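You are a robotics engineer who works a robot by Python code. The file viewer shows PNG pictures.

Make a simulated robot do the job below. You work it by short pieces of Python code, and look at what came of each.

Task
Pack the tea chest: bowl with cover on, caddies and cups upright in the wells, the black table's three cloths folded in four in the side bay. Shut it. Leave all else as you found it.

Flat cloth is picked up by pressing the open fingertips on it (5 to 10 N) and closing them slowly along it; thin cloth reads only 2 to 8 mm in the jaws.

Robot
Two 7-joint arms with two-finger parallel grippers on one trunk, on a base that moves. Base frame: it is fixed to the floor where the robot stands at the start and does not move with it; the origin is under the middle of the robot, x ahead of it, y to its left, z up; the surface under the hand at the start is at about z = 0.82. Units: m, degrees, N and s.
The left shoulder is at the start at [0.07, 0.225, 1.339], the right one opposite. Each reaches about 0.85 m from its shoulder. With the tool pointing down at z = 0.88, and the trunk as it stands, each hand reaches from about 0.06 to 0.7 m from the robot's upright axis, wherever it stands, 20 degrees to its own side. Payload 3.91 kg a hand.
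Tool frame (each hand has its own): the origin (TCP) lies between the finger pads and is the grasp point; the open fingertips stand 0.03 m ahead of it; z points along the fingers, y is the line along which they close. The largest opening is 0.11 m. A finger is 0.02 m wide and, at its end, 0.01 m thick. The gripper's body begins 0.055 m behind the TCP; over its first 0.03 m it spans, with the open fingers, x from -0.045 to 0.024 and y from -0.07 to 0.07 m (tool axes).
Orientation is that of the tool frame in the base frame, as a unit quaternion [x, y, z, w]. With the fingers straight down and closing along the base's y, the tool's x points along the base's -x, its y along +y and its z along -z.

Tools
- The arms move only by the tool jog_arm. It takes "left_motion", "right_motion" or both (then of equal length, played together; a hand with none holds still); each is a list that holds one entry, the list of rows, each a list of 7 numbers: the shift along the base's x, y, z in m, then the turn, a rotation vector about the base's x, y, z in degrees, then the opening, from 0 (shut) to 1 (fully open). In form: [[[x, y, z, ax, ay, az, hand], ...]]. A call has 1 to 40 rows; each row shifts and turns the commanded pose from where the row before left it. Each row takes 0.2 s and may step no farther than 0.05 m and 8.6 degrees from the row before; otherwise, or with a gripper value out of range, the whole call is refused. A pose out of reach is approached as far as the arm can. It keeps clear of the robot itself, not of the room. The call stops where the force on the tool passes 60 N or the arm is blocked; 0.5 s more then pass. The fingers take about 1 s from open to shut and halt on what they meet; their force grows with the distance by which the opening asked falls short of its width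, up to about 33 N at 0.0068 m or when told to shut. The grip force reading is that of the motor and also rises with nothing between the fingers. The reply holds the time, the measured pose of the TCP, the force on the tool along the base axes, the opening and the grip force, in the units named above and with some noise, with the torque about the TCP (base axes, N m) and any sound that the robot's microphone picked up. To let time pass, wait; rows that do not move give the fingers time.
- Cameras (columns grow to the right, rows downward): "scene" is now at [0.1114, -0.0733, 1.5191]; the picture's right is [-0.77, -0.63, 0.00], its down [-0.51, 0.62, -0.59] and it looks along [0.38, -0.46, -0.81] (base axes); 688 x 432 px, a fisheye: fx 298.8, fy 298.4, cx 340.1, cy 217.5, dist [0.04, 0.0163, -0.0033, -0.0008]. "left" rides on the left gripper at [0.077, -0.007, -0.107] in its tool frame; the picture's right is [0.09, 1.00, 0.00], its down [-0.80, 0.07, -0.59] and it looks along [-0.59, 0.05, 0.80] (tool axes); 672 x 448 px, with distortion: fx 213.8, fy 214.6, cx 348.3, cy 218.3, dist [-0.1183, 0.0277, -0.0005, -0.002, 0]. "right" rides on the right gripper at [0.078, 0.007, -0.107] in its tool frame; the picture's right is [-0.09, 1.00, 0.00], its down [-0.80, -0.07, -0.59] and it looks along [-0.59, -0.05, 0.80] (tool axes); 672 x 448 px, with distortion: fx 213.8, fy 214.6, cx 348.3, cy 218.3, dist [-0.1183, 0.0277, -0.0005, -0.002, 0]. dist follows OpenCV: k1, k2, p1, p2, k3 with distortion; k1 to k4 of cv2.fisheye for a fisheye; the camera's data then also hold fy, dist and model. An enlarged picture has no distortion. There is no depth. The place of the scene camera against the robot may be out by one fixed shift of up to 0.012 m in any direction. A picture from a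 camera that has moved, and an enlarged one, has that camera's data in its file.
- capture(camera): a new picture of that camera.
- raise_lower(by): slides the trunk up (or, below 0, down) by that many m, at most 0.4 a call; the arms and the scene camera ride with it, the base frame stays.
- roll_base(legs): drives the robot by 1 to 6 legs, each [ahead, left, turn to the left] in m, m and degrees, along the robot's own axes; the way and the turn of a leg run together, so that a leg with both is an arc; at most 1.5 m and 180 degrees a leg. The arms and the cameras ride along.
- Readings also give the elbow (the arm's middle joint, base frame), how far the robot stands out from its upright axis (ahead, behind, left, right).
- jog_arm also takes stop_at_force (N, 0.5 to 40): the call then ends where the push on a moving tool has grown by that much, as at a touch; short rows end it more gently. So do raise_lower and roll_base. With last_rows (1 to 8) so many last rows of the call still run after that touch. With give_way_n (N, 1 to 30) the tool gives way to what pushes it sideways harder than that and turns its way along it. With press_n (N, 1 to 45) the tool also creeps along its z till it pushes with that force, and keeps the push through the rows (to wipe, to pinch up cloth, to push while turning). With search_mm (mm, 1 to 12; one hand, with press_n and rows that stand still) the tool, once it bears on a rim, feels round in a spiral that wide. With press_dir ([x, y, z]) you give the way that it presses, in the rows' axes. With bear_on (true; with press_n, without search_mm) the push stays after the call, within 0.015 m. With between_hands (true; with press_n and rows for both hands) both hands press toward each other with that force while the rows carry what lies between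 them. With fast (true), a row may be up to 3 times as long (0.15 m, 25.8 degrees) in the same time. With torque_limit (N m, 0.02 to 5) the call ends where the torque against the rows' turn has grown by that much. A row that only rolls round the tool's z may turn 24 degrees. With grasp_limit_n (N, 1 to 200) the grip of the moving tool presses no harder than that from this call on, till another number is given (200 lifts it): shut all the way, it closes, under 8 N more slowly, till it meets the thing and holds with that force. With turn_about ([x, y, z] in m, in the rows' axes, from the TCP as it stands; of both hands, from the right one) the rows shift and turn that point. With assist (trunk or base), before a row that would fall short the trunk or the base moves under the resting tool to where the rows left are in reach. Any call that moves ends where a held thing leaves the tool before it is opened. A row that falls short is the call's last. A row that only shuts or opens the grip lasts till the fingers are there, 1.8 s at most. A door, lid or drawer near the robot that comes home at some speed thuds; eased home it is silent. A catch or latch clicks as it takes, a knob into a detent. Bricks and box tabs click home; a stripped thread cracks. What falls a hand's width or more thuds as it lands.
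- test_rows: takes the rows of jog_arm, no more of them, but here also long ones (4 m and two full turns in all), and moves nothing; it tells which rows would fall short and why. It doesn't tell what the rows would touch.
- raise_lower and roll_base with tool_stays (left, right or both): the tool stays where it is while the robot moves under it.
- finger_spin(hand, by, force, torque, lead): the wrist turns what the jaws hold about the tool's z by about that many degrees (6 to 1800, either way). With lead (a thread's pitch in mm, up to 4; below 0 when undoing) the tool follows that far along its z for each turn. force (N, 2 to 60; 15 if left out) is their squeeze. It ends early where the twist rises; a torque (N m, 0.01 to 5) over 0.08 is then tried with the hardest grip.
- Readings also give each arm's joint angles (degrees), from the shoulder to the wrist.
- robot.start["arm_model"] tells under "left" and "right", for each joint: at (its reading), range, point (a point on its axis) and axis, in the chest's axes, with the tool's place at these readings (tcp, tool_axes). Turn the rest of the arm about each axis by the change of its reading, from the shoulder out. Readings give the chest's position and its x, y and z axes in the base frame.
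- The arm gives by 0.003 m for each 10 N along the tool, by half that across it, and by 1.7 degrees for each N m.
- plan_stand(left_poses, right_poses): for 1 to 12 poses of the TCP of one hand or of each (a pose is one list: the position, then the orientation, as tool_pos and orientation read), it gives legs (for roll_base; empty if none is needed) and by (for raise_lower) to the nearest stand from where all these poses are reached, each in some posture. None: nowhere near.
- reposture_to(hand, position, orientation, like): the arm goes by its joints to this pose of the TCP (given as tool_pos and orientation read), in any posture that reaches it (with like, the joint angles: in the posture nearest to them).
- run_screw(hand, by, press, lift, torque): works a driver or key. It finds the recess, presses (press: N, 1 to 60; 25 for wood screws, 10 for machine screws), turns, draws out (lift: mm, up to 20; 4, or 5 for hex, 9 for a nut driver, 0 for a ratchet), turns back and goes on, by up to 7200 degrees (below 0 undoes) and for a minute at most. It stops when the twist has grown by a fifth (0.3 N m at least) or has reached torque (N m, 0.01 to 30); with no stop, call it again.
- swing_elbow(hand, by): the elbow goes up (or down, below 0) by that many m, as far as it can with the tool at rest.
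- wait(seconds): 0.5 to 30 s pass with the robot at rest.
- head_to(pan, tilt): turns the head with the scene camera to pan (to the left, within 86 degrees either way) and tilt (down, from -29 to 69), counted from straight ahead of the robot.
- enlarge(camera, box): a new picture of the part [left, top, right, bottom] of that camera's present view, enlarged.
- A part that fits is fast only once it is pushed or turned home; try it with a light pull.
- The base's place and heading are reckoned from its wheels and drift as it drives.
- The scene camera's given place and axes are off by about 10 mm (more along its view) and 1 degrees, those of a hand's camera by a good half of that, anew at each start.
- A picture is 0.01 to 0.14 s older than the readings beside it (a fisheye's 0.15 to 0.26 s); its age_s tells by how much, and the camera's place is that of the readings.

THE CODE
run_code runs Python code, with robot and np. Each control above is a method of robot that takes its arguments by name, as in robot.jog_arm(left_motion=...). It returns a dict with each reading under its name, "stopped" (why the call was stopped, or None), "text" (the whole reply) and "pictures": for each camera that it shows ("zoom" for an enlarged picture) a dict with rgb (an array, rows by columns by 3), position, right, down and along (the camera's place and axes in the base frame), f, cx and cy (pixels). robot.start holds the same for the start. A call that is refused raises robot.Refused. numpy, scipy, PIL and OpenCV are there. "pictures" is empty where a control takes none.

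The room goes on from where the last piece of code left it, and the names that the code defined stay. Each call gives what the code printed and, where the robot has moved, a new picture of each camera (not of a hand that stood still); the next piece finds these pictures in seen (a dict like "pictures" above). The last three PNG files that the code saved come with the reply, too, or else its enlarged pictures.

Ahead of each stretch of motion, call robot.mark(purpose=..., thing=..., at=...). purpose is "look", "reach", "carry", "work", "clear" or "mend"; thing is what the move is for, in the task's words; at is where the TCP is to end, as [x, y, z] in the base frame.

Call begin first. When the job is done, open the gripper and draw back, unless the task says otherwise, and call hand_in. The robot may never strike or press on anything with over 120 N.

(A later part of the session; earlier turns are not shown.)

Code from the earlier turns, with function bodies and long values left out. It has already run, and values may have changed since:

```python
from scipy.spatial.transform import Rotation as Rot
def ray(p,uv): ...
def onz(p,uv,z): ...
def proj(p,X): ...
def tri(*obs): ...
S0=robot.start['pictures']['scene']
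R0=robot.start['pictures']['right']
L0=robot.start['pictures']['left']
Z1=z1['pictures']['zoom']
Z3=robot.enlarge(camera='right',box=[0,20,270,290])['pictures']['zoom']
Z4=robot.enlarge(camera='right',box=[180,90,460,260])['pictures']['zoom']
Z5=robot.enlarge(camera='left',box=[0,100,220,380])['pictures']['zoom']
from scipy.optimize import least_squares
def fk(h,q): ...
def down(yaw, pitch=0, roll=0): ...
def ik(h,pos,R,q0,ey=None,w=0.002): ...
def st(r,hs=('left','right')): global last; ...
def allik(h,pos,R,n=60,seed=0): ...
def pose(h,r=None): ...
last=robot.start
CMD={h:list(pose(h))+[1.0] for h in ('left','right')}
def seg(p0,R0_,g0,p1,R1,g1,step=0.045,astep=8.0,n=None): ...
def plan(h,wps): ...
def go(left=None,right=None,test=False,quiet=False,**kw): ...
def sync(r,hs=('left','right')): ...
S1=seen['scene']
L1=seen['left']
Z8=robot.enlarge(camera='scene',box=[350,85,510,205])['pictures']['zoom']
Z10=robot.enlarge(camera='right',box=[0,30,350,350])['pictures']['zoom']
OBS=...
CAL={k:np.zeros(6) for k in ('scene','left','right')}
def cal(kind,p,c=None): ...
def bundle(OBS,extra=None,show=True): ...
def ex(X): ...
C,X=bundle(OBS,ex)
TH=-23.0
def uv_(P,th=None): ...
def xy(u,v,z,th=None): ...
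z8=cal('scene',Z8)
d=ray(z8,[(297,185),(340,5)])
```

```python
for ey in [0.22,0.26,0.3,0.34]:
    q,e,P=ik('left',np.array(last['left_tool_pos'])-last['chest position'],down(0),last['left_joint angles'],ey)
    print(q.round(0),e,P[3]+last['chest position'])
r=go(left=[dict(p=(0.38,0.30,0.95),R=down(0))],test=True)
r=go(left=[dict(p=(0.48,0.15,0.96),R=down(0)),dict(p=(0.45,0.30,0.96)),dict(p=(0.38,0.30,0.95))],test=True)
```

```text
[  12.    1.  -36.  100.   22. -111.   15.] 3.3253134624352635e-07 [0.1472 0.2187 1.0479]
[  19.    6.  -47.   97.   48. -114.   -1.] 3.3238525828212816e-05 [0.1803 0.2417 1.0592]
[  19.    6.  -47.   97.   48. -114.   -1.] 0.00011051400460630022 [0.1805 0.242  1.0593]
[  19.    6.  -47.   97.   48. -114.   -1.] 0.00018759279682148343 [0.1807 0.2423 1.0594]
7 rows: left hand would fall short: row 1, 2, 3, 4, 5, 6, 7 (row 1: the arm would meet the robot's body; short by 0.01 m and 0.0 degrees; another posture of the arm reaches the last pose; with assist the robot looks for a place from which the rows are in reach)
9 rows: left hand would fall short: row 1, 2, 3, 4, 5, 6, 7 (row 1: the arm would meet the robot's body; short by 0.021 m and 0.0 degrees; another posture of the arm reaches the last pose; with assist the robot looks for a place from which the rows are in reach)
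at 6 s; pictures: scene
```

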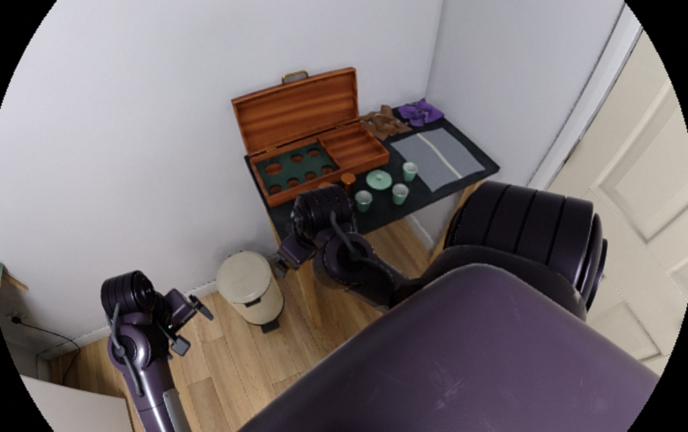

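```python
def swivel(h,pos,R,trunk=1.3386,n=40):
    o=allik(h,np.array(pos)-[0,0,trunk],R,n)
    seen_=[]
    for q,E in o:
        if all(np.abs(q-s).max()>12 for s in seen_):
            seen_.append(q);print('   ',q.round(0),(E+[0,0,trunk]).round(3))
for pos in [(0.38,0.30,0.85),(0.38,0.30,0.95),(0.63,0.30,0.85),(0.33,0.02,0.85),(0.33,0.02,0.93)]:
    print(pos);swivel('left',pos,down(0))
```

```text
(0.38, 0.3, 0.85)
    [ -9.   3.   2. 102.  42. -94. -43.] [0.04  0.242 1.039]
    [ -2.  10.  -9.  95.  83. -99. -73.] [0.077 0.276 1.042]
    [ 12.  47. -27.  94. -83. -43. 107.] [0.127 0.44  1.134]
    [ 39.  60. -68.  98. -68. -26. 118.] [0.176 0.478 1.213]
    [ 48.  61. -81.  98. -64. -23. 121.] [0.189 0.481 1.232]
    [  65.   60. -103.  100.  -57.  -17.  125.] [0.214 0.48  1.264]
    [  95.   48. -146.  102.  -38.   -6.  140.] [0.277 0.443 1.34 ]
    [  93.  -22.  144.  102.   38.   -6. -166.] [0.349 0.127 1.34 ]
(0.38, 0.3, 0.95)
    [  -8.   15.   -3.  116.   40. -112.  -33.] [0.046 0.303 1.048]
    [ 47.  66. -64. 111. -83. -20. 130.] [0.174 0.495 1.25 ]
    [ 66.  68. -87. 112. -76. -15. 132.] [0.187 0.498 1.286]
    [  78.   67. -101.  113.  -71.  -12.  134.] [0.196 0.498 1.307]
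    [ 113.   56. -146.  115.  -52.   -3.  142.] [0.235 0.471 1.392]
    [-65. 126.  31. 115. -50.  -2. 143.] [0.24  0.466 1.401]
    [-58. 135.  18. 116. -38.   2. 148.] [0.261 0.434 1.438]
(0.63, 0.3, 0.85)
    [ 45.   2.   8.  32.  18. -77. -25.] [0.292 0.242 1.14 ]
    [ 47.  11.  -1.  28. -29. -73.  22.] [0.296 0.282 1.152]
    [ 50.  -0.  13.  25.  34. -71. -41.] [0.308 0.231 1.16 ]
    [ 54.  13. -12.  17. -42. -64.  35.] [0.316 0.29  1.183]
    [ 57.  -0.  22.  13.  43. -61. -52.] [0.329 0.233 1.192]
    [  70.    6. -146.   13.  -45.   45.  127.] [0.342 0.25  1.222]
    [  71.    7.  146.   14.   47.   41. -137.] [0.341 0.273 1.226]
(0.33, 0.02, 0.85)
    [ -6.  -1. -25.  98. -51. -95.  75.] [0.052 0.213 1.038]
    [ -0.   6. -51.  98.  51. -95.   1.] [0.078 0.245 1.038]
    [ -7.   4. -34. 102. -15. -93.  49.] [0.045 0.237 1.039]
    [  8.   5. -60.  91.  83. -99. -23.] [0.117 0.237 1.042]
    [ 45.  18. -81.  91. -83. -42. 157.] [0.274 0.303 1.134]
    [ 58.  18. -97.  94. -74. -31. 163.] [0.312 0.301 1.181]
    [  71.   14. -113.   96.  -64.  -21.  171.] [0.343 0.281 1.234]
    [  92.   -3. -140.   99.  -40.   -5. -171.] [0.365 0.2   1.334]
(0.33, 0.02, 0.93)
    [  -8.    1.  -33.  113.  -13. -107.   45.] [0.043 0.221 1.039]
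    [   4.   11.  -52.  112.   34. -108.   20.] [0.098 0.271 1.043]
    [  97.    7. -127.  110.  -54.   -4. -171.] [0.365 0.248 1.364]
at 6 s; pictures: none, as the robot has not moved
```

```python
robot.mark(purpose='reach',thing='bowl',at=[0.38,0.30,0.94])
r=robot.swing_elbow(hand='left',by=0.015);st(r,['left'])
t=go(left=[dict(p=(0.38,0.30,0.94),R=down(0))],test=True)
```

```text
t=7.1 stopped=None
 left pos [0.4342 0.0331 0.9593] F [-2.  -0.6  0.1] w 0.1100 gf 0.0 elbow [0.122  0.185  1.0461] q [   7.   -6.  -25.  102.   -8. -110.   33.] | []
7 rows: left hand would fall short: row 1, 2, 3, 4, 5, 6, 7 (row 1: the arm would meet the robot's body; short by 0.019 m and 0.0 degrees; another posture of the arm reaches the last pose; with assist the robot looks for a place from which the rows are in reach)
at 7 s; pictures: scene
```

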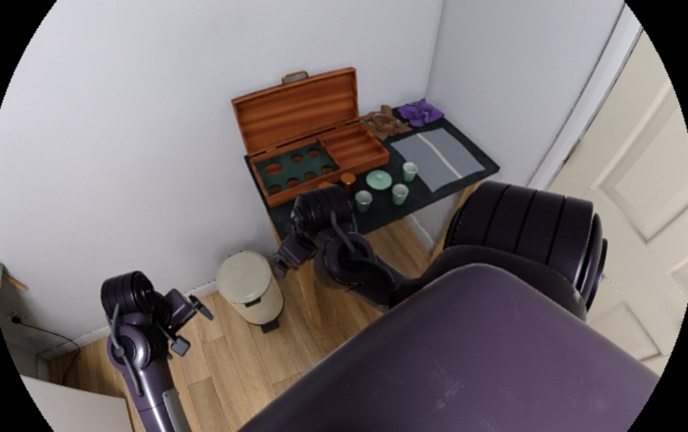

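```python
q,e,P=ik('left',np.array((0.39,0.30,0.94))-last['chest position'],down(0),[-8,15,-3,116,40,-112,-33],0.29)
print(q,e,P[3])
r=robot.reposture_to(hand='left',position=[0.39,0.30,0.94],orientation=list(down(0).as_quat()),like=list(q))
st(r);sync(r,['left']);print(r['robot x, y, heading'],r['stands out'])
```

```text
[  -7.4272   12.0908   -1.2882  113.9306   36.4953 -109.9029  -31.962 ] 1.0114960234953133e-08 [ 0.0488  0.29   -0.2939]
Traceback (most recent call last):
  File "code15", line 4, in <module>
    r=robot.reposture_to(hand='left',position=[0.39,0.30,0.94],orientation=list(down(0).as_quat()),like=list(q))
Refused: it found no way there; nothing moved
at 7 s; pictures: scene
```

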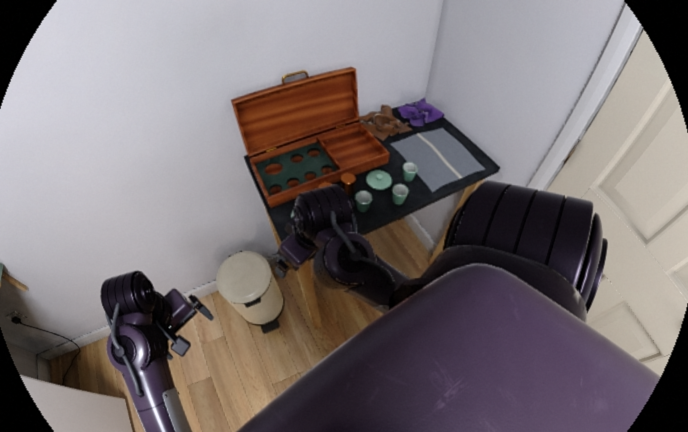

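```python
sync(last,['left'])
p0=CMD['left'][0]
for name,w in [('fwd',[dict(p=p0+[0.08,0,0])]),('down',[dict(p=p0+[0,0,-0.05])]),('up',[dict(p=p0+[0,0,0.03])]),('right',[dict(p=p0+[0,-0.04,0])]),
               ('roll+',[dict(R=down(0,0,15))]),('roll-',[dict(R=down(0,0,-15))]),('pitch',[dict(R=down(0,15))]),('pitch-',[dict(R=down(0,-4))]),
               ('fwd,left',[dict(p=p0+[0.12,0,0]),dict(p=(0.56,0.3,0.95)),dict(p=(0.39,0.30,0.94))]),
               ('left+roll',[dict(p=(0.42,0.15,0.95),R=down(0,0,-15)),dict(p=(0.39,0.30,0.94),R=down(0))]),
               ('left+roll+',[dict(p=(0.42,0.15,0.95),R=down(0,0,15)),dict(p=(0.39,0.30,0.94),R=down(0))]),
               ]:
    print(name,end=': ');go(left=w,test=True)
```

```text
fwd: 2 rows: left hand would fall short: row 2 (row 2: the arm would meet the robot's body; short by 0.04 m and 0.0 degrees; another posture of the arm reaches the last pose; with assist the robot looks for a place from which the rows are in reach)
down: 2 rows: every row is in reach
up: 1 rows: left hand would fall short: row 1 (row 1: the arm would meet the robot's body; short by 0.005 m and 0.0 degrees; another posture of the arm reaches the last pose; with assist the robot looks for a place from which the rows are in reach)
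right: 1 rows: every row is in reach
roll+: 2 rows: left hand would fall short: row 2 (row 2: joint 6 at its end (1 is at the shoulder); short by 0.001 m and 3.0 degrees; another posture of the arm reaches the last pose; with assist the robot looks for a place from which the rows are in reach)
roll-: 2 rows: left hand would fall short: row 1, 2 (row 1: the arm would meet the robot's body; short by 0.0 m and 5.0 degrees; another posture of the arm reaches the last pose; with assist the robot looks for a place from which the rows are in reach)
pitch: 2 rows: every row is in reach
pitch-: 1 rows: every row is in reach
fwd,left: 13 rows: left hand would fall short: row 2, 3, 4, 5, 6, 7, 8, 9 (row 2: the arm would meet the robot's body; short by 0.04 m and 0.0 degrees; another posture of the arm reaches the last pose; with assist the robot looks for a place from which the rows are in reach)
left+roll: 7 rows: left hand would fall short: row 1, 2, 3, 5, 6, 7 (row 1: the arm would meet the robot's body; short by 0.028 m and 4.0 degrees; another posture of the arm reaches the last pose; with assist the robot looks for a place from which the rows are in reach)
left+roll+: 7 rows: left hand would fall short: row 4, 5, 6, 7 (row 4: the arm would meet the robot's body; short by 0.037 m and 4.0 degrees; another posture of the arm reaches the last pose; with assist the robot looks for a place from which the rows are in reach)
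at 7 s; pictures: scene
```

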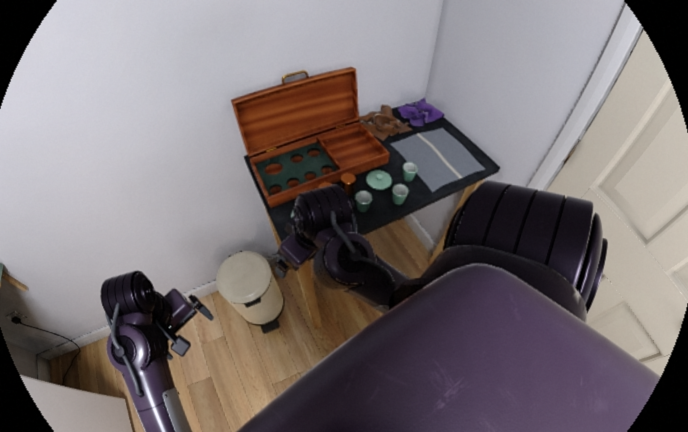

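```python
for name,w in [('pitch20 left',[dict(p=(0.39,0.30,0.95),R=down(0,20))]),
               ('pitch then left',[dict(R=down(0,20)),dict(p=(0.39,0.30,0.95))]),
               ('pitch30 then left',[dict(R=down(0,30)),dict(p=(0.39,0.30,0.95))]),
               ('down then left',[dict(p=p0+[0,0,-0.08]),dict(p=(0.39,0.30,0.88))]),
               ('back then left',[dict(p=p0+[-0.08,0,0],R=down(0,15)),dict(p=(0.36,0.30,0.95))]),
               ('yaw+',[dict(R=down(40,0)),dict(p=(0.39,0.30,0.95))]),
               ('yaw-',[dict(R=down(-40,0)),dict(p=(0.39,0.30,0.95))]),
               ('roll then left',[dict(R=down(0,15,20)),dict(p=(0.39,0.30,0.95)),dict(R=down(0))]),
               ]:
    print(name,end=': ');go(left=w,test=True)
print(robot.plan_stand(left_poses=[[0.39,0.30,0.94,0,1,0,0]]))
```

```text
pitch20 left: 7 rows: left hand would fall short: row 6 (row 6: the arm would meet the robot's body; short by 0.019 m and 1.0 degrees; another posture of the arm reaches the last pose; with assist the robot looks for a place from which the rows are in reach)
pitch then left: 10 rows: left hand would fall short: row 9 (row 9: the arm would meet the robot's body; short by 0.008 m and 0.0 degrees; another posture of the arm reaches the last pose; with assist the robot looks for a place from which the rows are in reach)
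pitch30 then left: 11 rows: every row is in reach
down then left: 9 rows: left hand would fall short: row 6, 8, 9 (row 6: the arm would meet the robot's body; short by 0.019 m and 0.0 degrees; another posture of the arm reaches the last pose; with assist the robot looks for a place from which the rows are in reach)
back then left: 8 rows: left hand would fall short: row 7 (row 7: the arm would meet the robot's body; short by 0.006 m and 0.0 degrees; another posture of the arm reaches the last pose; with assist the robot looks for a place from which the rows are in reach)
yaw+: 13 rows: left hand would fall short: row 13 (row 13: the arm would meet the robot's body; short by 0.018 m and 0.0 degrees; another posture of the arm reaches the last pose; with assist the robot looks for a place from which the rows are in reach)
yaw-: 13 rows: left hand would fall short: row 1, 2, 3, 4, 5, 6, 7, 8, 9, 10, 11, 12, 13 (row 1: the arm would meet the robot's body; short by 0.0 m and 5.0 degrees; another posture of the arm reaches the last pose; with assist the robot looks for a place from which the rows are in reach)
roll then left: 15 rows: left hand would fall short: row 13, 14, 15 (row 13: the arm would meet the robot's body; short by 0.0 m and 6.0 degrees; another posture of the arm reaches the last pose; with assist the robot looks for a place from which the rows are in reach)
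{'stopped': None, 'text': 'legs: []\nby: 0.0', 'legs': [], 'by': 0.0, 'pictures': {}}
at 7 s; pictures: scene
```

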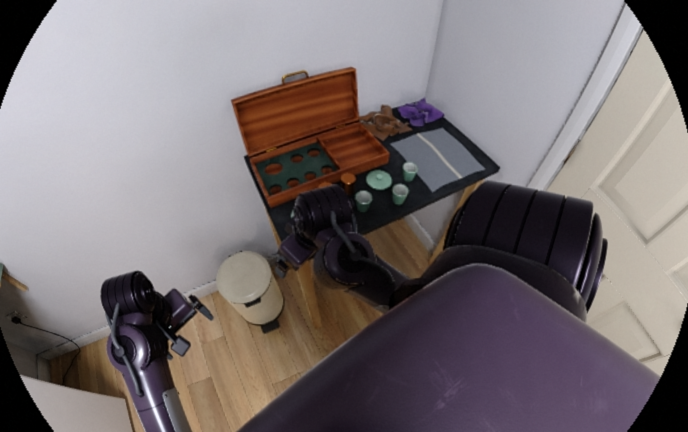

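```python
done=False
for pos,pit,ey in [((0.39,0.30,0.94),10,0.31),((0.39,0.30,0.95),20,0.32),((0.39,0.30,0.95),20,0.28),((0.39,0.30,0.96),30,0.32)]:
    q,e,P=ik('left',np.array(pos)-last['chest position'],down(0,pit),[-8,15,-3,116,40,-100,-33],ey)
    print(q.round(0),e,P[3])
    try:
        r=robot.reposture_to(hand='left',position=list(pos),orientation=list(down(0,pit).as_quat()),like=list(q))
        st(r);sync(r,['left']);done=True;break
    except robot.Refused as ex: print(ex)
if done:
    for name,w in [('bowl',[dict(p=(0.38,0.30,0.85),R=down(0)),dict(p=(0.38,0.30,0.93)),dict(p=(0.62,0.30,0.93)),dict(p=(0.62,0.30,0.86)),dict(p=(0.62,0.30,0.93)),dict(p=(0.43,0.03,0.92)),dict(p=(0.43,0.03,0.84)),dict(p=(0.43,0.03,0.93)),dict(p=(0.62,0.30,0.93))])]:
        print(name,end=': ');go(left=w,test=True)
```

```text
[  -9.   16.   -9.  116.   69. -103.  -55.] 3.6664540874954934e-07 [ 0.0432  0.3099 -0.2886]
t=11.0 stopped=None
 left pos [0.3902 0.3002 0.9402] F [-0.7 -0.7  0.5] w 0.1100 gf 0.0 elbow [0.044 0.307 1.051] q [  -9.   16.   -8.  117.   69. -103.  -55.]
 right pos [ 0.3602 -0.249   1.    ] F [ 0.7 -1.3 -0.4] w 0.1100 gf 0.1 elbow [-0.033 -0.273  1.06 ] q [-24.  10.  -6. 138.  37. -94. -26.] | []
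bowl: 35 rows: left hand would fall short: row 4, 5, 20, 21, 22, 23, 24, 34, 35 (row 4: the arm would meet the robot's body; short by 0.005 m and 0.0 degrees; another posture of the arm reaches the last pose; with assist the robot looks for a place from which the rows are in reach)
at 11 s; pictures: scene, left
```

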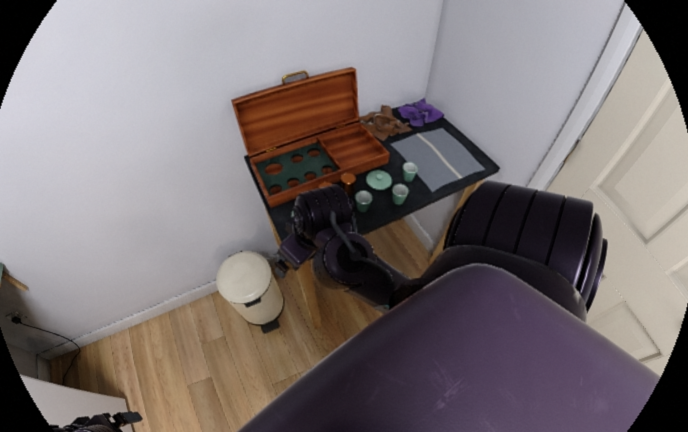

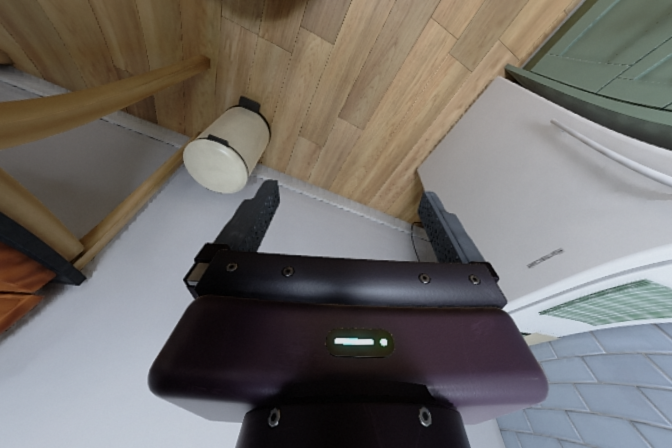

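```python
robot.mark(purpose='reach',thing='bowl',at=list(xy(0.62,-0.15,0.94)))
r=robot.roll_base(legs=[[0,0,-23.2],[0.235,-0.447,0]])
st(r);sync(r);print(r['robot x, y, heading'],r['stands out'])
robot.mark(purpose='look',thing='tea chest and crockery',at=list(r['left_tool_pos']))
r=robot.head_to(pan=0,tilt=55);st(r);sync(r)
```

```text
t=15.8 stopped=None
 left pos [ 0.513  -0.3874  0.94  ] F [-2.   0.4  0.3] w 0.1100 gf 0.0 elbow [ 0.2   -0.239  1.051] q [  -9.   16.   -8.  117.   69. -103.  -55.]
 right pos [ 0.2604 -0.8758  1.0001] F [-0.1 -0.1  1.8] w 0.1100 gf 0.1 elbow [-0.107 -0.736  1.06 ] q [-24.  10.  -6. 138.  37. -94. -26.] | []
[0.0316, -0.5009, -24.1] [0.42, 0.26, 0.37, 0.33]
t=17.4 stopped=None
 left pos [ 0.513  -0.3871  0.9399] F [-2.   0.4  0. ] w 0.1100 gf 0.0 elbow [ 0.2   -0.239  1.051] q [  -9.   16.   -8.  117.   69. -103.  -55.]
 right pos [ 0.2605 -0.8757  1.0001] F [-0.1  0.9  1. ] w 0.1100 gf 0.1 elbow [-0.107 -0.736  1.06 ] q [-24.  10.  -6. 138.  37. -94. -26.] | []
at 17 s; pictures: scene, right, left
```

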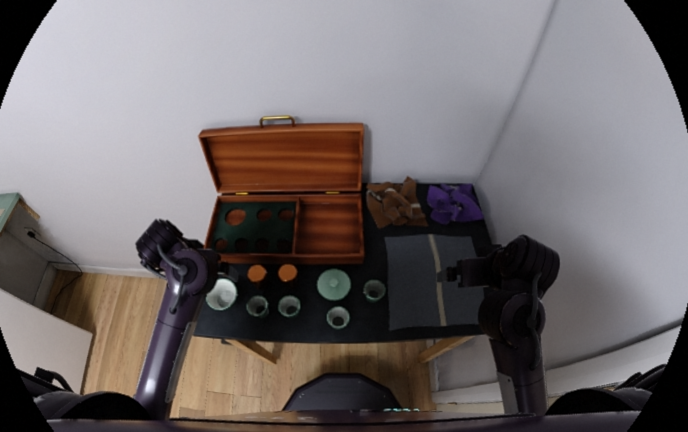

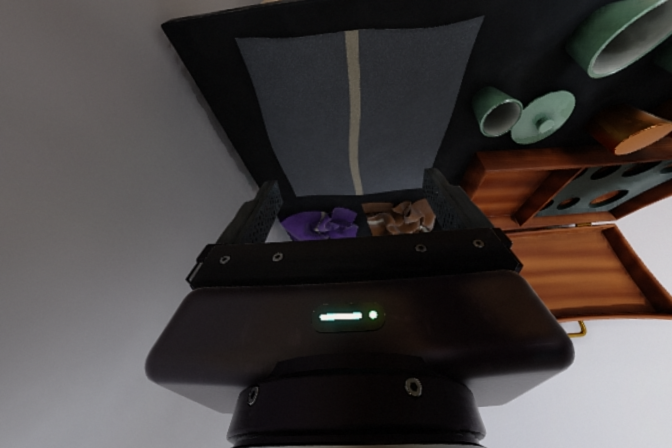

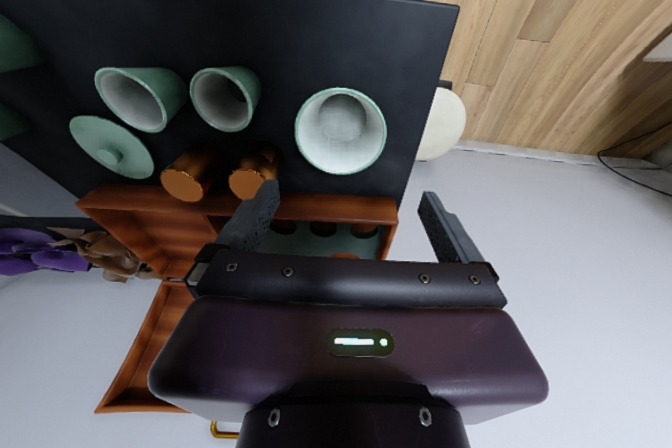

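```python
S2=seen['scene'];R2=seen['right'];L2=seen['left']
def zoom(cam,box): return robot.enlarge(camera=cam,box=list(box))['pictures']['zoom']
A1=zoom('scene',[195,170,315,290])
A2=zoom('scene',[200,240,310,340])
A3=zoom('scene',[285,180,415,335])
```

```text
at 17 s; pictures: 053_zoom.png, 054_zoom.png, 055_zoom.png
```

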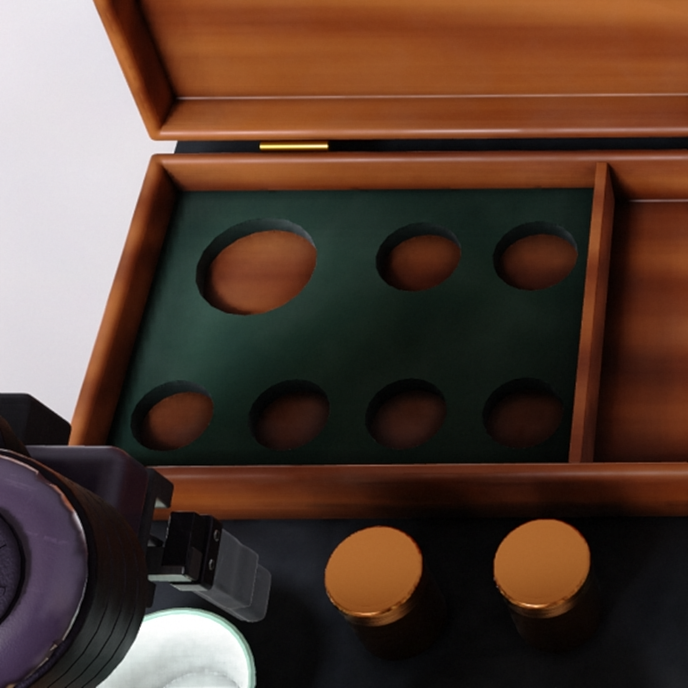

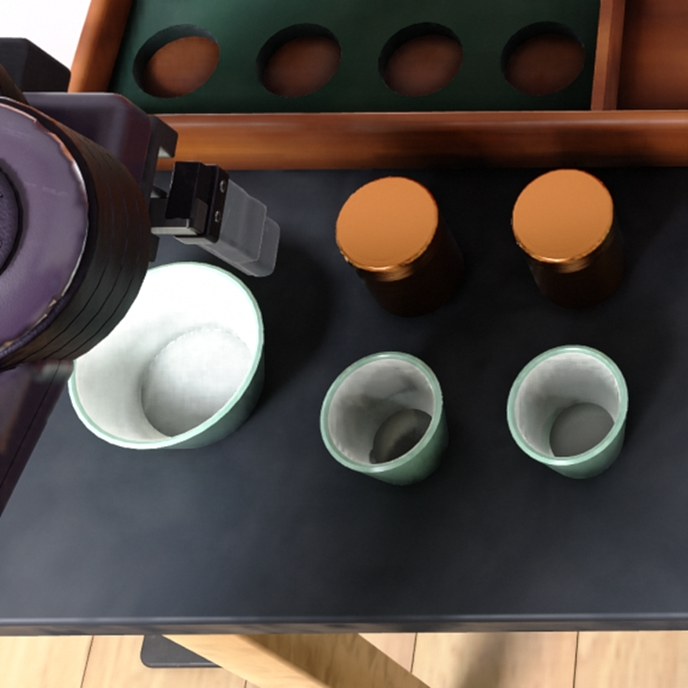

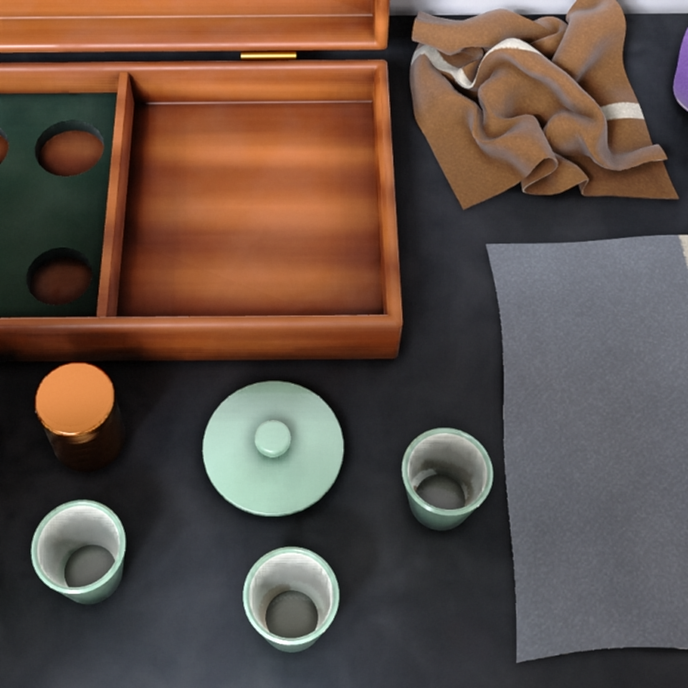

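```python
B1=zoom('left',[180,50,420,240])
B2=zoom('left',[40,50,280,240])
B3=zoom('right',[440,0,672,250])
```

```text
at 17 s; pictures: 056_zoom.png, 057_zoom.png, 058_zoom.png
```

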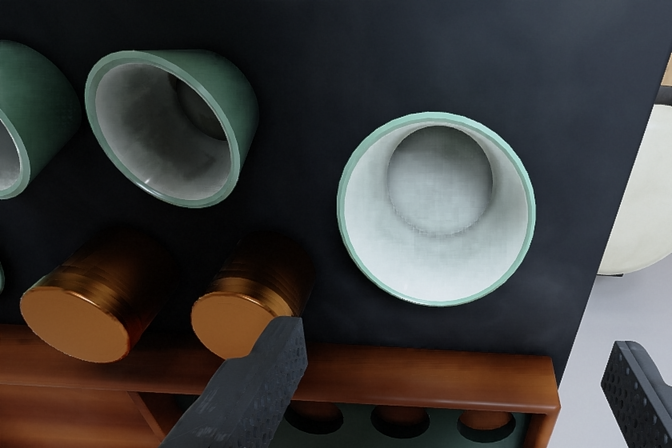

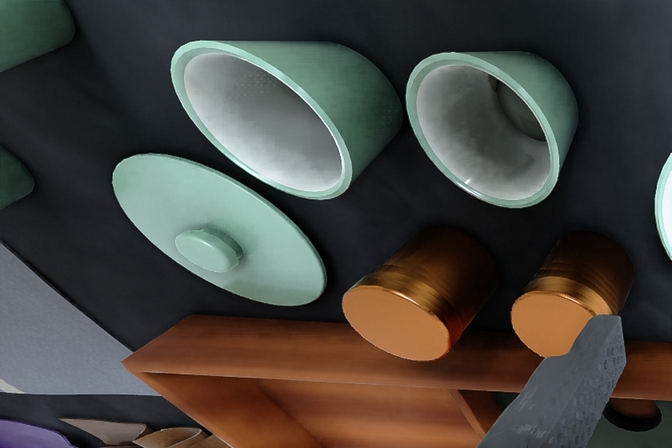

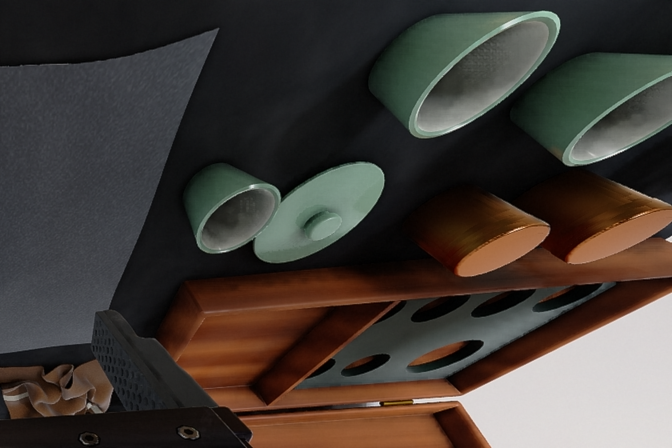

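```python
from scipy.ndimage import map_coordinates, gaussian_filter
CIR={
'wB':[('scene',A1,[(196,277),(317,256),(266,218),(245,315)]),('right',B3,[(406,367),(484,345),(470,340),(420,372)])],
'wC1':[('scene',A1,[(376,260),(462,252),(422,222),(415,291)]),('right',B3,[(341,371),(390,358),(379,354),(352,376)])],
'wC2':[('scene',A1,[(493,258),(577,253),(537,221),(533,290)])],
'w1':[('scene',A1,[(131,423),(214,408),(180,380),(165,451)]),('left',B1,[(457,425),(516,425),(487,443)])],
'w2':[('scene',A1,[(249,420),(329,409),(294,379),(283,450)]),('left',B1,[(371,420),(430,420),(401,438)])],
'w3':[('scene',A1,[(366,418),(446,410),(409,378),(402,449)]),('left',B1,[(343,415),(318,434)]),('right',B3,[(411,316),(470,299),(425,321)])],
'w4':[('scene',A1,[(483,415),(563,411),(524,377),(521,448)])],
'bowl':[('scene',A2,[(264,330),(185,262),(69,385),(145,449)]),('left',B1,[(337,212),(536,208),(437,111),(440,307)])],
'cup1':[('scene',A2,[(320,420),(443,402),(388,352),(372,472)]),('left',B1,[(85,95),(240,165),(125,51),(196,208)])],
'cup2':[('scene',A2,[(507,412),(628,398),(572,345),(562,466)]),('left',B2,[(171,65),(352,170),(198,41),(320,199)])],
'cup3':[('scene',A3,[(243,597),(339,595),(292,547),(290,645)]),('right',B3,[(409,125),(560,22),(541,11),(427,138)])],
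'cup4':[('scene',A3,[(402,470),(493,476),(446,428),(449,517)]),('right',B3,[(196,237),(281,200),(262,183),(214,254)])],
'cadA':[('scene',A2,[(336,230),(439,215),(393,177),(380,268)]),('left',B1,[(191,315),(228,292),(232,360)])],
'cadB':[('scene',A2,[(512,220),(614,210),(567,169),(558,259)]),('left',B2,[(342,305),(450,343),(372,286),(424,361)]),('right',B3,[(454,270),(550,229),(540,223),(465,277)])],
'cover':[('scene',A3,[(203,447),(344,447),(274,381),(272,516)]),('left',B2,[(112,182),(327,282),(143,153),(293,306)]),('right',B3,[(254,248),(384,180),(364,162),(273,263)])],
'knob':[('scene',A3,[(255,438),(291,438),(273,420),(273,456)]),('left',B2,[(175,241),(238,261),(192,229),(221,272)]),('right',B3,[(308,232),(341,219),(333,213),(317,240)])],
}
PTS={
'chFR':[('scene',A3,(402,324)),('left',B2,(122,362)),('right',B3,(202,311))],
'gFL':[('scene',A3,(517,662)),('right',B3,(218,28))],
'gBL':[('scene',A3,(486,244)),('right',R2,(432,187))],
'tFL':[('left',L2,(459,6))],
}
del PTS['tFL']
def cres(pc,pts,c):
    P=onz(pc,pts,c[2]);d=P[:,:2]-c[:2];n=np.linalg.norm(d,axis=1)
    Q=np.c_[c[:2]+d/n[:,None]*c[3],np.full(len(P),c[2])]
    # angular distance normal to the projected circle
    T=np.c_[-d[:,1],d[:,0],np.zeros(len(P))]/n[:,None]
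    V=Q-pc['position'];N=np.cross(V,T);N/=np.linalg.norm(N,axis=1,keepdims=True)
    return np.sum(ray(pc,pts)*N,1)
def cinit(obs,z):
    k,p,pts=obs[0];P=onz(cal(k,p),pts,z);c=P.mean(0)
    return np.r_[c,np.linalg.norm(P-c,axis=1).mean()]
ZI={'w':0.835,'b':0.863,'cu':0.856,'ca':0.867,'co':0.815,'k':0.83}
def zi(n): return [v for k,v in ZI.items() if n.startswith(k)][0]
SIG={'scene':[.007,.007,.01,.015,.015,.015],'left':[.004,.004,.006,.008,.008,.008],'right':[.004,.004,.006,.008,.008,.008]}
def bundle2(CIR,PTS,old=None,extra=None,C0=None):
    ks=['scene','left','right'];cn=list(CIR);pn=list(PTS)
    c0=[C0[n] if C0 and n in C0 else cinit(CIR[n],zi(n)) for n in cn]
    p0=[tri(*[(cal(k,p),uv) for k,p,uv in PTS[n]])[0] for n in pn]
    def un(x):
        return {k:x[6*i:6*i+6] for i,k in enumerate(ks)},dict(zip(cn,x[18:18+4*len(cn)].reshape(-1,4))),dict(zip(pn,x[18+4*len(cn):].reshape(-1,3)))
    def f(x):
        C,Cc,Pp=un(x);r=[];cache={}
        def g(k,p):
            if id(p) not in cache: cache[id(p)]=cal(k,p,C[k])
            return cache[id(p)]
        for k in ks: r+=list(C[k]/SIG[k])
        for n in cn:
            for k,p,pts in CIR[n]:
                r+=list(cres(g(k,p),pts,Cc[n])/(0.0007 if k=='scene' else 0.0018)*min(1,np.sqrt(6/len(pts))))
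        for n in pn:
            for k,p,uv in PTS[n]:
                pc=g(k,p);d=ray(pc,uv)[0];v=Pp[n]-pc['position'];v/=np.linalg.norm(v)
                r+=list(np.cross(d,v)/(0.0012 if k=='scene' else 0.003))
        if extra: r+=extra(Cc,Pp)
        return np.array(r)
    s=least_squares(f,np.r_[np.concatenate([CAL[k] for k in ks]),np.ravel(c0),np.ravel(p0)],loss='soft_l1',x_scale=0.01,max_nfev=40)
    print('cost',s.cost,len(s.fun))
    return un(s.x)
def same(v,s=0.0004): v=np.array(v);return list((v-v.mean())/s)
def ex2(Cc,Pp):
    W=['wB','wC1','wC2','w1','w2','w3','w4'];U=['cup1','cup2','cup3','cup4']
    return same([Cc[n][2] for n in W])+same([Cc[n][2] for n in U])+same([Cc[n][3] for n in U])+same([Cc[n][2] for n in ['cadA','cadB']])+same([Cc[n][3] for n in W[3:]])+same([Pp['gFL'][2],Pp['gBL'][2]],0.001)+same([Cc['knob'][0],Cc['cover'][0]])+same([Cc['knob'][1],Cc['cover'][1]])
PTS.update({'o_'+k:v for k,v in OBS.items() if k not in ('chFL','tFL')})
import time;t0=time.time()
C,Cc,Pp=bundle2(CIR,PTS,extra=lambda a,b: ex2(a,b)+same([b['o_'+n][2] for n in ['tBL','gFL','gBR','gBL','gsF','gsB']]+[b['gFL'][2]],0.001)+same([b['o_cup%d'%i][2] for i in (1,2,3,4)]+[a['cup1'][2]],0.001))
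print(time.time()-t0)
for k in C: print(k,C[k][:3],np.degrees(C[k][3:]))
for n in Cc: print(n,uv_(Cc[n][:3])[0],'d=%.4f'%(2*Cc[n][3]),[np.round(np.abs(cres(cal(k,p,C[k]),pts,Cc[n])).max(),4) for k,p,pts in CIR[n]])
for n in Pp: print(n,uv_(Pp[n])[0])
```

```text
cost 37.63383063182425 346
15.110212326049805
scene [ 0.0033 -0.0015  0.0125] [-0.5882 -0.3457  0.0558]
left [-0.0041 -0.0066 -0.0061] [-0.3907 -0.7561  0.1528]
right [-0.0124  0.0045 -0.0038] [0.2732 0.0884 0.2299]
wB [ 0.8458 -0.1601  0.8337] d=0.0631 [np.float64(0.0002), np.float64(0.0012)]
wC1 [ 0.8501 -0.246   0.8337] d=0.0454 [np.float64(0.0002), np.float64(0.0006)]
wC2 [ 0.8493 -0.3079  0.8337] d=0.0449 [np.float64(0.0001)]
w1 [ 0.7555 -0.1349  0.8337] d=0.0403 [np.float64(0.0002), np.float64(0.0003)]
w2 [ 0.7548 -0.1933  0.8337] d=0.0400 [np.float64(0.0005), np.float64(0.0007)]
w3 [ 0.7542 -0.2517  0.8338] d=0.0401 [np.float64(0.0004), np.float64(0.0003), np.float64(0.0012)]
w4 [ 0.7536 -0.3101  0.8337] d=0.0401 [np.float64(0.0002)]
bowl [ 0.6044 -0.1718  0.8571] d=0.0790 [np.float64(0.0003), np.float64(0.0013)]
cup1 [ 0.5771 -0.2656  0.8617] d=0.0485 [np.float64(0.0004), np.float64(0.0004)]
cup2 [ 0.5781 -0.3403  0.8618] d=0.0485 [np.float64(0.0003), np.float64(0.0008)]
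cup3 [ 0.5511 -0.4497  0.8618] d=0.0484 [np.float64(0.0), np.float64(0.0003)]
cup4 [ 0.6139 -0.5342  0.8617] d=0.0487 [np.float64(0.0004), np.float64(0.0006)]
cadA [ 0.654  -0.2591  0.8706] d=0.0423 [np.float64(0.0012), np.float64(0.0022)]
cadB [ 0.6564 -0.3335  0.8709] d=0.0428 [np.float64(0.0015), np.float64(0.0007), np.float64(0.0006)]
cover [ 0.6454 -0.4406  0.8224] d=0.0811 [np.float64(0.0003), np.float64(0.0018), np.float64(0.001)]
knob [ 0.6454 -0.4406  0.8349] d=0.0215 [np.float64(0.0009), np.float64(0.0027), np.float64(0.0019)]
chFR [ 0.7036 -0.5158  0.8571]
gFL [ 0.5266 -0.5679  0.8154]
gBL [ 0.7792 -0.5755  0.8162]
o_cup1 [ 0.5819 -0.2603  0.8617]
o_cup2 [ 0.5838 -0.3347  0.8616]
o_cup3 [ 0.5574 -0.444   0.8615]
o_cup4 [ 0.6214 -0.5271  0.8615]
o_cadA [ 0.6576 -0.2515  0.8719]
o_cadB [ 0.6609 -0.3263  0.8709]
o_cover [ 0.6513 -0.4345  0.8203]
o_bowl [ 0.6043 -0.1652  0.8597]
o_chFR [ 0.7147 -0.5101  0.853 ]
o_chBR [ 0.9067 -0.5072  0.8577]
o_lidTR [ 0.9547 -0.5133  1.0514]
o_chBL [ 0.9007 -0.0907  0.8629]
o_tBL [ 0.981  -0.0794  0.8152]
o_gFL [ 0.5345 -0.5611  0.8154]
o_gBR [ 0.7825 -0.8184  0.8154]
o_gBL [ 0.7874 -0.5691  0.8156]
o_gsF [ 0.5395 -0.6931  0.8154]
o_gsB [ 0.7913 -0.6984  0.8154]
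at 17 s; pictures: none, as the robot has not moved
```

```python
F1=zoom('left',[225,165,315,255])
F2=zoom('left',[395,170,485,260])
def tool2base(h,P,r=None):
    p,R=pose(h,r);return p+R.apply(np.array(P,float))
rS2=last
for F,s in ((F1,-1),(F2,1)):
    P=tool2base('left',[[0.01,s*0.055,0.03],[-0.01,s*0.055,0.03],[0.01,s*0.065,0.03],[-0.01,s*0.065,0.03],[0.01,s*0.055,0.0]])
    print(proj(F,P).round(0).tolist(),proj(cal('left',F,C['left']),P).round(0).tolist())
```

```text
[[357.0, 51.0], [373.0, 169.0], [287.0, 45.0], [308.0, 165.0], [286.0, 156.0]] [[413.0, 98.0], [426.0, 208.0], [346.0, 93.0], [364.0, 204.0], [354.0, 208.0]]
[[253.0, 87.0], [216.0, 196.0], [317.0, 92.0], [276.0, 200.0], [322.0, 197.0]] [[281.0, 126.0], [244.0, 228.0], [343.0, 131.0], [301.0, 232.0], [350.0, 241.0]]
at 17 s; pictures: 059_zoom.png, 060_zoom.png
```

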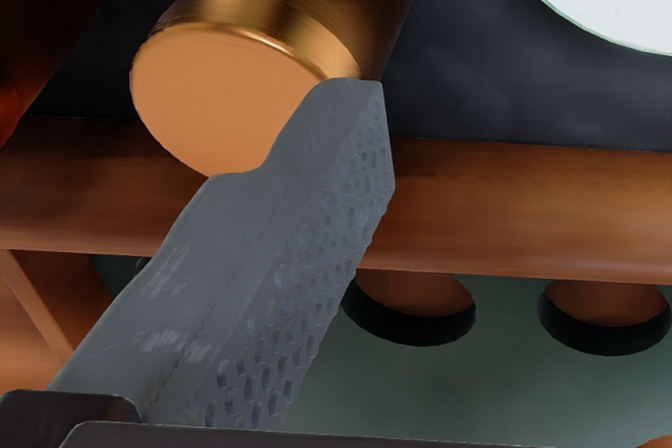

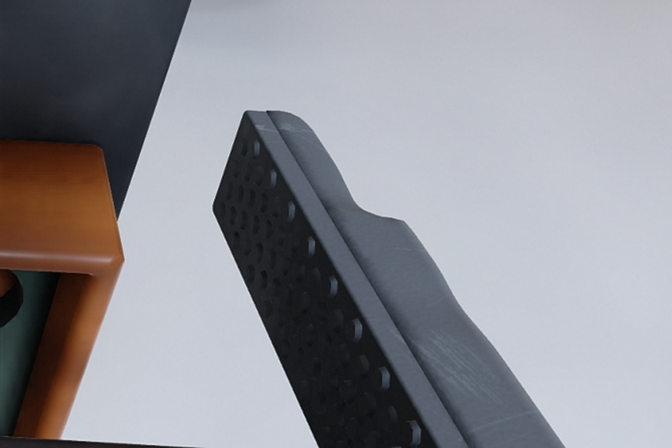

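```python
F3=zoom('right',[225,165,315,255])
F4=zoom('right',[395,150,485,240])
for F,s in ((F3,-1),(F4,1)):
    P=tool2base('right',[[0.01,s*0.055,0.03],[-0.01,s*0.055,0.03],[0.01,s*0.065,0.03],[-0.01,s*0.065,0.03],[0.01,s*0.055,0.0]])
    print(proj(F,P).round(0).tolist(),proj(cal('right',F,C['right']),P).round(0).tolist())
F5=zoom('scene',[420,240,520,320])
P=tool2base('right',[[0.01,0.055,0.03],[-0.01,0.055,0.03],[0.01,0.065,0.03],[-0.01,0.065,0.03]])
print(proj(F5,P).round(0).tolist(),proj(cal('scene',F5,C['scene']),P).round(0).tolist(),proj(cal('scene',F5),P).round(0).tolist())
P=tool2base('left',[[0.01,-0.055,0.03],[-0.01,-0.055,0.03],[0.01,-0.065,0.03],[-0.01,-0.065,0.03]])
print(proj(A2,P).round(0).tolist(),proj(cal('scene',A2,C['scene']),P).round(0).tolist(),proj(cal('scene',A2),P).round(0).tolist())
```

```text
[[350.0, 120.0], [387.0, 230.0], [285.0, 125.0], [327.0, 234.0], [281.0, 234.0]] [[438.0, 100.0], [468.0, 209.0], [374.0, 106.0], [409.0, 214.0], [387.0, 207.0]]
[[246.0, 140.0], [230.0, 255.0], [315.0, 134.0], [294.0, 251.0], [317.0, 246.0]] [[316.0, 119.0], [296.0, 233.0], [383.0, 113.0], [358.0, 228.0], [399.0, 216.0]]
[[103.0, 331.0], [98.0, 274.0], [75.0, 331.0], [70.0, 274.0]] [[116.0, 326.0], [111.0, 268.0], [87.0, 326.0], [82.0, 268.0]] [[143.0, 289.0], [137.0, 232.0], [114.0, 289.0], [109.0, 232.0]]
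[[234.0, 280.0], [242.0, 230.0], [260.0, 280.0], [267.0, 230.0]] [[227.0, 273.0], [235.0, 222.0], [252.0, 273.0], [260.0, 223.0]] [[263.0, 248.0], [271.0, 198.0], [289.0, 248.0], [296.0, 198.0]]
at 17 s; pictures: 061_zoom.png, 062_zoom.png, 063_zoom.png
```

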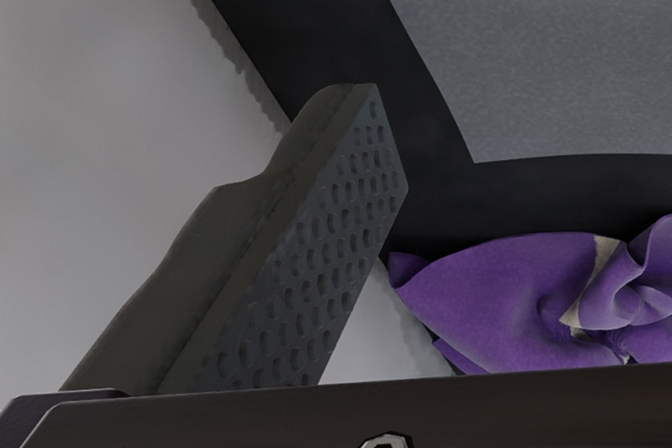

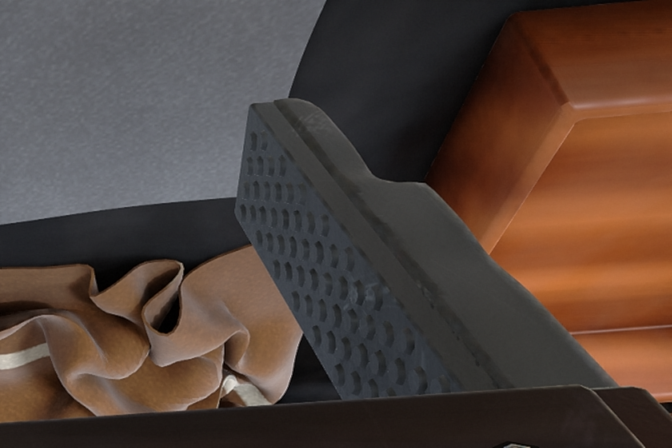

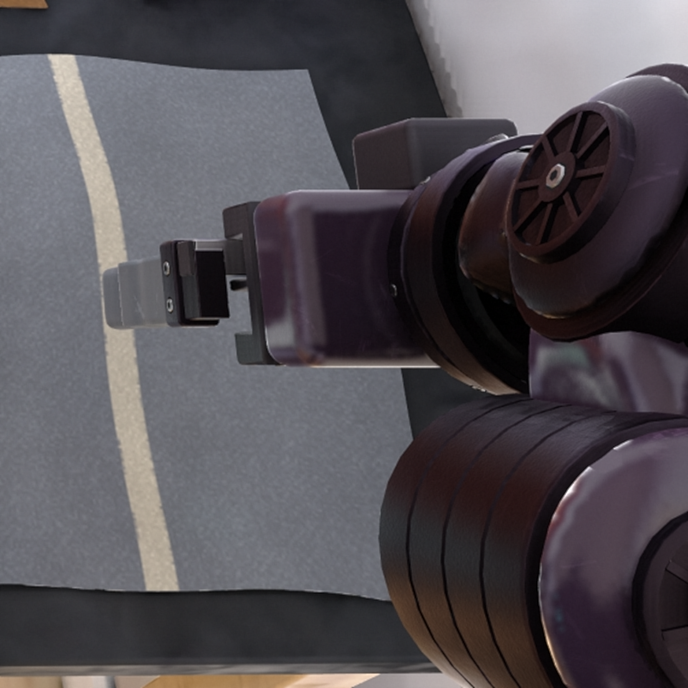

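```python
KN=[]
def addknown(kind,F,h,Pt,uv,sig,r=None): KN.append((kind,F,tool2base(h,Pt,r),uv,sig))
addknown('left',F1,'left',[0.01,-0.055,0.03],(382,82),0.003);addknown('left',F1,'left',[-0.01,-0.055,0.03],(396,187),0.003)
addknown('left',F2,'left',[0.01,0.055,0.03],(246,111),0.003);addknown('left',F2,'left',[-0.01,0.055,0.03],(212,207),0.003)
addknown('right',F3,'right',[0.01,-0.055,0.03],(376,83),0.003);addknown('right',F3,'right',[-0.01,-0.055,0.03],(409,190),0.003)
addknown('right',F4,'right',[0.01,0.055,0.03],(251,103),0.003);addknown('right',F4,'right',[-0.01,0.055,0.03],(235,212),0.003)
addknown('scene',F5,'right',[0,0.0635,0.029],(104,299),0.003);addknown('scene',A2,'left',[0,-0.0635,0.029],(276,250),0.003)
def bundle2(CIR,PTS,extra=None,C0=None):
    ks=['scene','left','right'];cn=list(CIR);pn=list(PTS)
    c0=[C0[n] if C0 and n in C0 else cinit(CIR[n],zi(n)) for n in cn]
    p0=[tri(*[(cal(k,p),uv) for k,p,uv in PTS[n]])[0] for n in pn]
    def un(x):
        return {k:x[6*i:6*i+6] for i,k in enumerate(ks)},dict(zip(cn,x[18:18+4*len(cn)].reshape(-1,4))),dict(zip(pn,x[18+4*len(cn):].reshape(-1,3)))
    memo={}
    def f(x):
        C,Cc,Pp=un(x);r=[];cache={}
        def g(k,p):
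            if id(p) not in cache: cache[id(p)]=cal(k,p,C[k])
            return cache[id(p)]
        for k in ks: r+=list(C[k]/SIG[k])
        for k,p,Xk,uv,sg in KN:
            key=('K',id(p),uv,C[k].tobytes())
            if key not in memo:
                pc=g(k,p);d=ray(pc,uv)[0];v=Xk-pc['position'];v/=np.linalg.norm(v);memo[key]=list(np.cross(d,v)/sg)
            r+=memo[key]
        for n in cn:
            for i,(k,p,pts) in enumerate(CIR[n]):
                key=(n,i,C[k].tobytes(),Cc[n].tobytes())
                if key not in memo: memo[key]=list(cres(g(k,p),pts,Cc[n])/(0.0007 if k=='scene' else 0.0018)*min(1,np.sqrt(6/len(pts))))
                r+=memo[key]
        for n in pn:
            for i,(k,p,uv) in enumerate(PTS[n]):
                key=('P',n,i,C[k].tobytes(),Pp[n].tobytes())
                if key not in memo:
                    pc=g(k,p);d=ray(pc,uv)[0];v=Pp[n]-pc['position'];v/=np.linalg.norm(v)
                    memo[key]=list(np.cross(d,v)/(0.0012 if k=='scene' else 0.003)/(2 if n.startswith('o_') else 1))
                r+=memo[key]
        if extra: r+=extra(Cc,Pp)
        return np.array(r)
    s=least_squares(f,np.r_[np.concatenate([CAL[k] for k in ks]),np.ravel(c0),np.ravel(p0)],loss='soft_l1',x_scale=0.01,max_nfev=40)
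    print('cost',s.cost,len(s.fun))
    return un(s.x)
def report(C,Cc,Pp):
    for k in C: print(k,C[k][:3],np.degrees(C[k][3:]))
    for n in Cc: print(n,uv_(Cc[n][:3])[0],'d=%.4f'%(2*Cc[n][3]),[float(np.round(np.abs(cres(cal(k,p,C[k]),pts,Cc[n])).max(),4)) for k,p,pts in CIR[n]])
    for n in Pp: print(n,uv_(Pp[n])[0],tri(*[(cal(k,p,C[k]),uv) for k,p,uv in PTS[n]])[1])
    print('known',[np.round(proj(cal(k,p,C[k]),Xk)[0]-uv).tolist() for k,p,Xk,uv,sg in KN])
PT2={k:v for k,v in PTS.items() if not k.startswith('o_')}
C,Cc,Pp=bundle2(CIR,PT2,extra=ex2,C0=Cc);report(C,Cc,Pp)
```

```text
cost 28.065334942345523 226
scene [-0.0017 -0.0027  0.0149] [-0.5728 -0.5573  0.0154]
left [-0.0003 -0.0029 -0.0073] [-0.1791 -0.361   0.212 ]
right [-0.0025  0.007  -0.0043] [ 0.1254  0.0496 -0.0015]
wB [ 0.8454 -0.1537  0.8366] d=0.0628 [0.0002, 0.0009]
wC1 [ 0.8498 -0.2392  0.8367] d=0.0452 [0.0002, 0.0004]
wC2 [ 0.849  -0.3009  0.8367] d=0.0446 [0.0001]
w1 [ 0.7556 -0.1288  0.8367] d=0.0401 [0.0001, 0.0001]
w2 [ 0.7549 -0.1871  0.8367] d=0.0398 [0.0006, 0.0009]
w3 [ 0.7544 -0.2452  0.8367] d=0.0398 [0.0004, 0.0006, 0.0011]
w4 [ 0.7538 -0.3033  0.8367] d=0.0399 [0.0002]
bowl [ 0.6049 -0.1665  0.8609] d=0.0786 [0.0004, 0.001]
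cup1 [ 0.578  -0.2599  0.8654] d=0.0481 [0.0004, 0.0004]
cup2 [ 0.5792 -0.334   0.8654] d=0.0481 [0.0003, 0.0009]
cup3 [ 0.5525 -0.4427  0.8654] d=0.0480 [0.0, 0.0003]
cup4 [ 0.615  -0.5263  0.8654] d=0.0484 [0.0005, 0.001]
cadA [ 0.6545 -0.2531  0.8738] d=0.0421 [0.0012, 0.0025]
cadB [ 0.657  -0.327   0.8741] d=0.0424 [0.0015, 0.0005, 0.0008]
cover [ 0.6464 -0.4332  0.8255] d=0.0806 [0.0004, 0.0016, 0.0013]
knob [ 0.6464 -0.4332  0.838 ] d=0.0214 [0.0011, 0.0031, 0.0017]
chFR [ 0.7045 -0.5077  0.8597] [0.0008, 0.0002, 0.0008]
gFL [ 0.5285 -0.56    0.8196] [0.0002, 0.0002]
gBL [ 0.7791 -0.5669  0.8206] [0.0019, 0.0019]
known [[1.0, -3.0], [1.0, 3.0], [-1.0, -4.0], [-1.0, 3.0], [-0.0, -2.0], [1.0, 1.0], [0.0, -1.0], [0.0, 5.0], [9.0, 4.0], [-8.0, 1.0]]
at 17 s; pictures: none, as the robot has not moved
```

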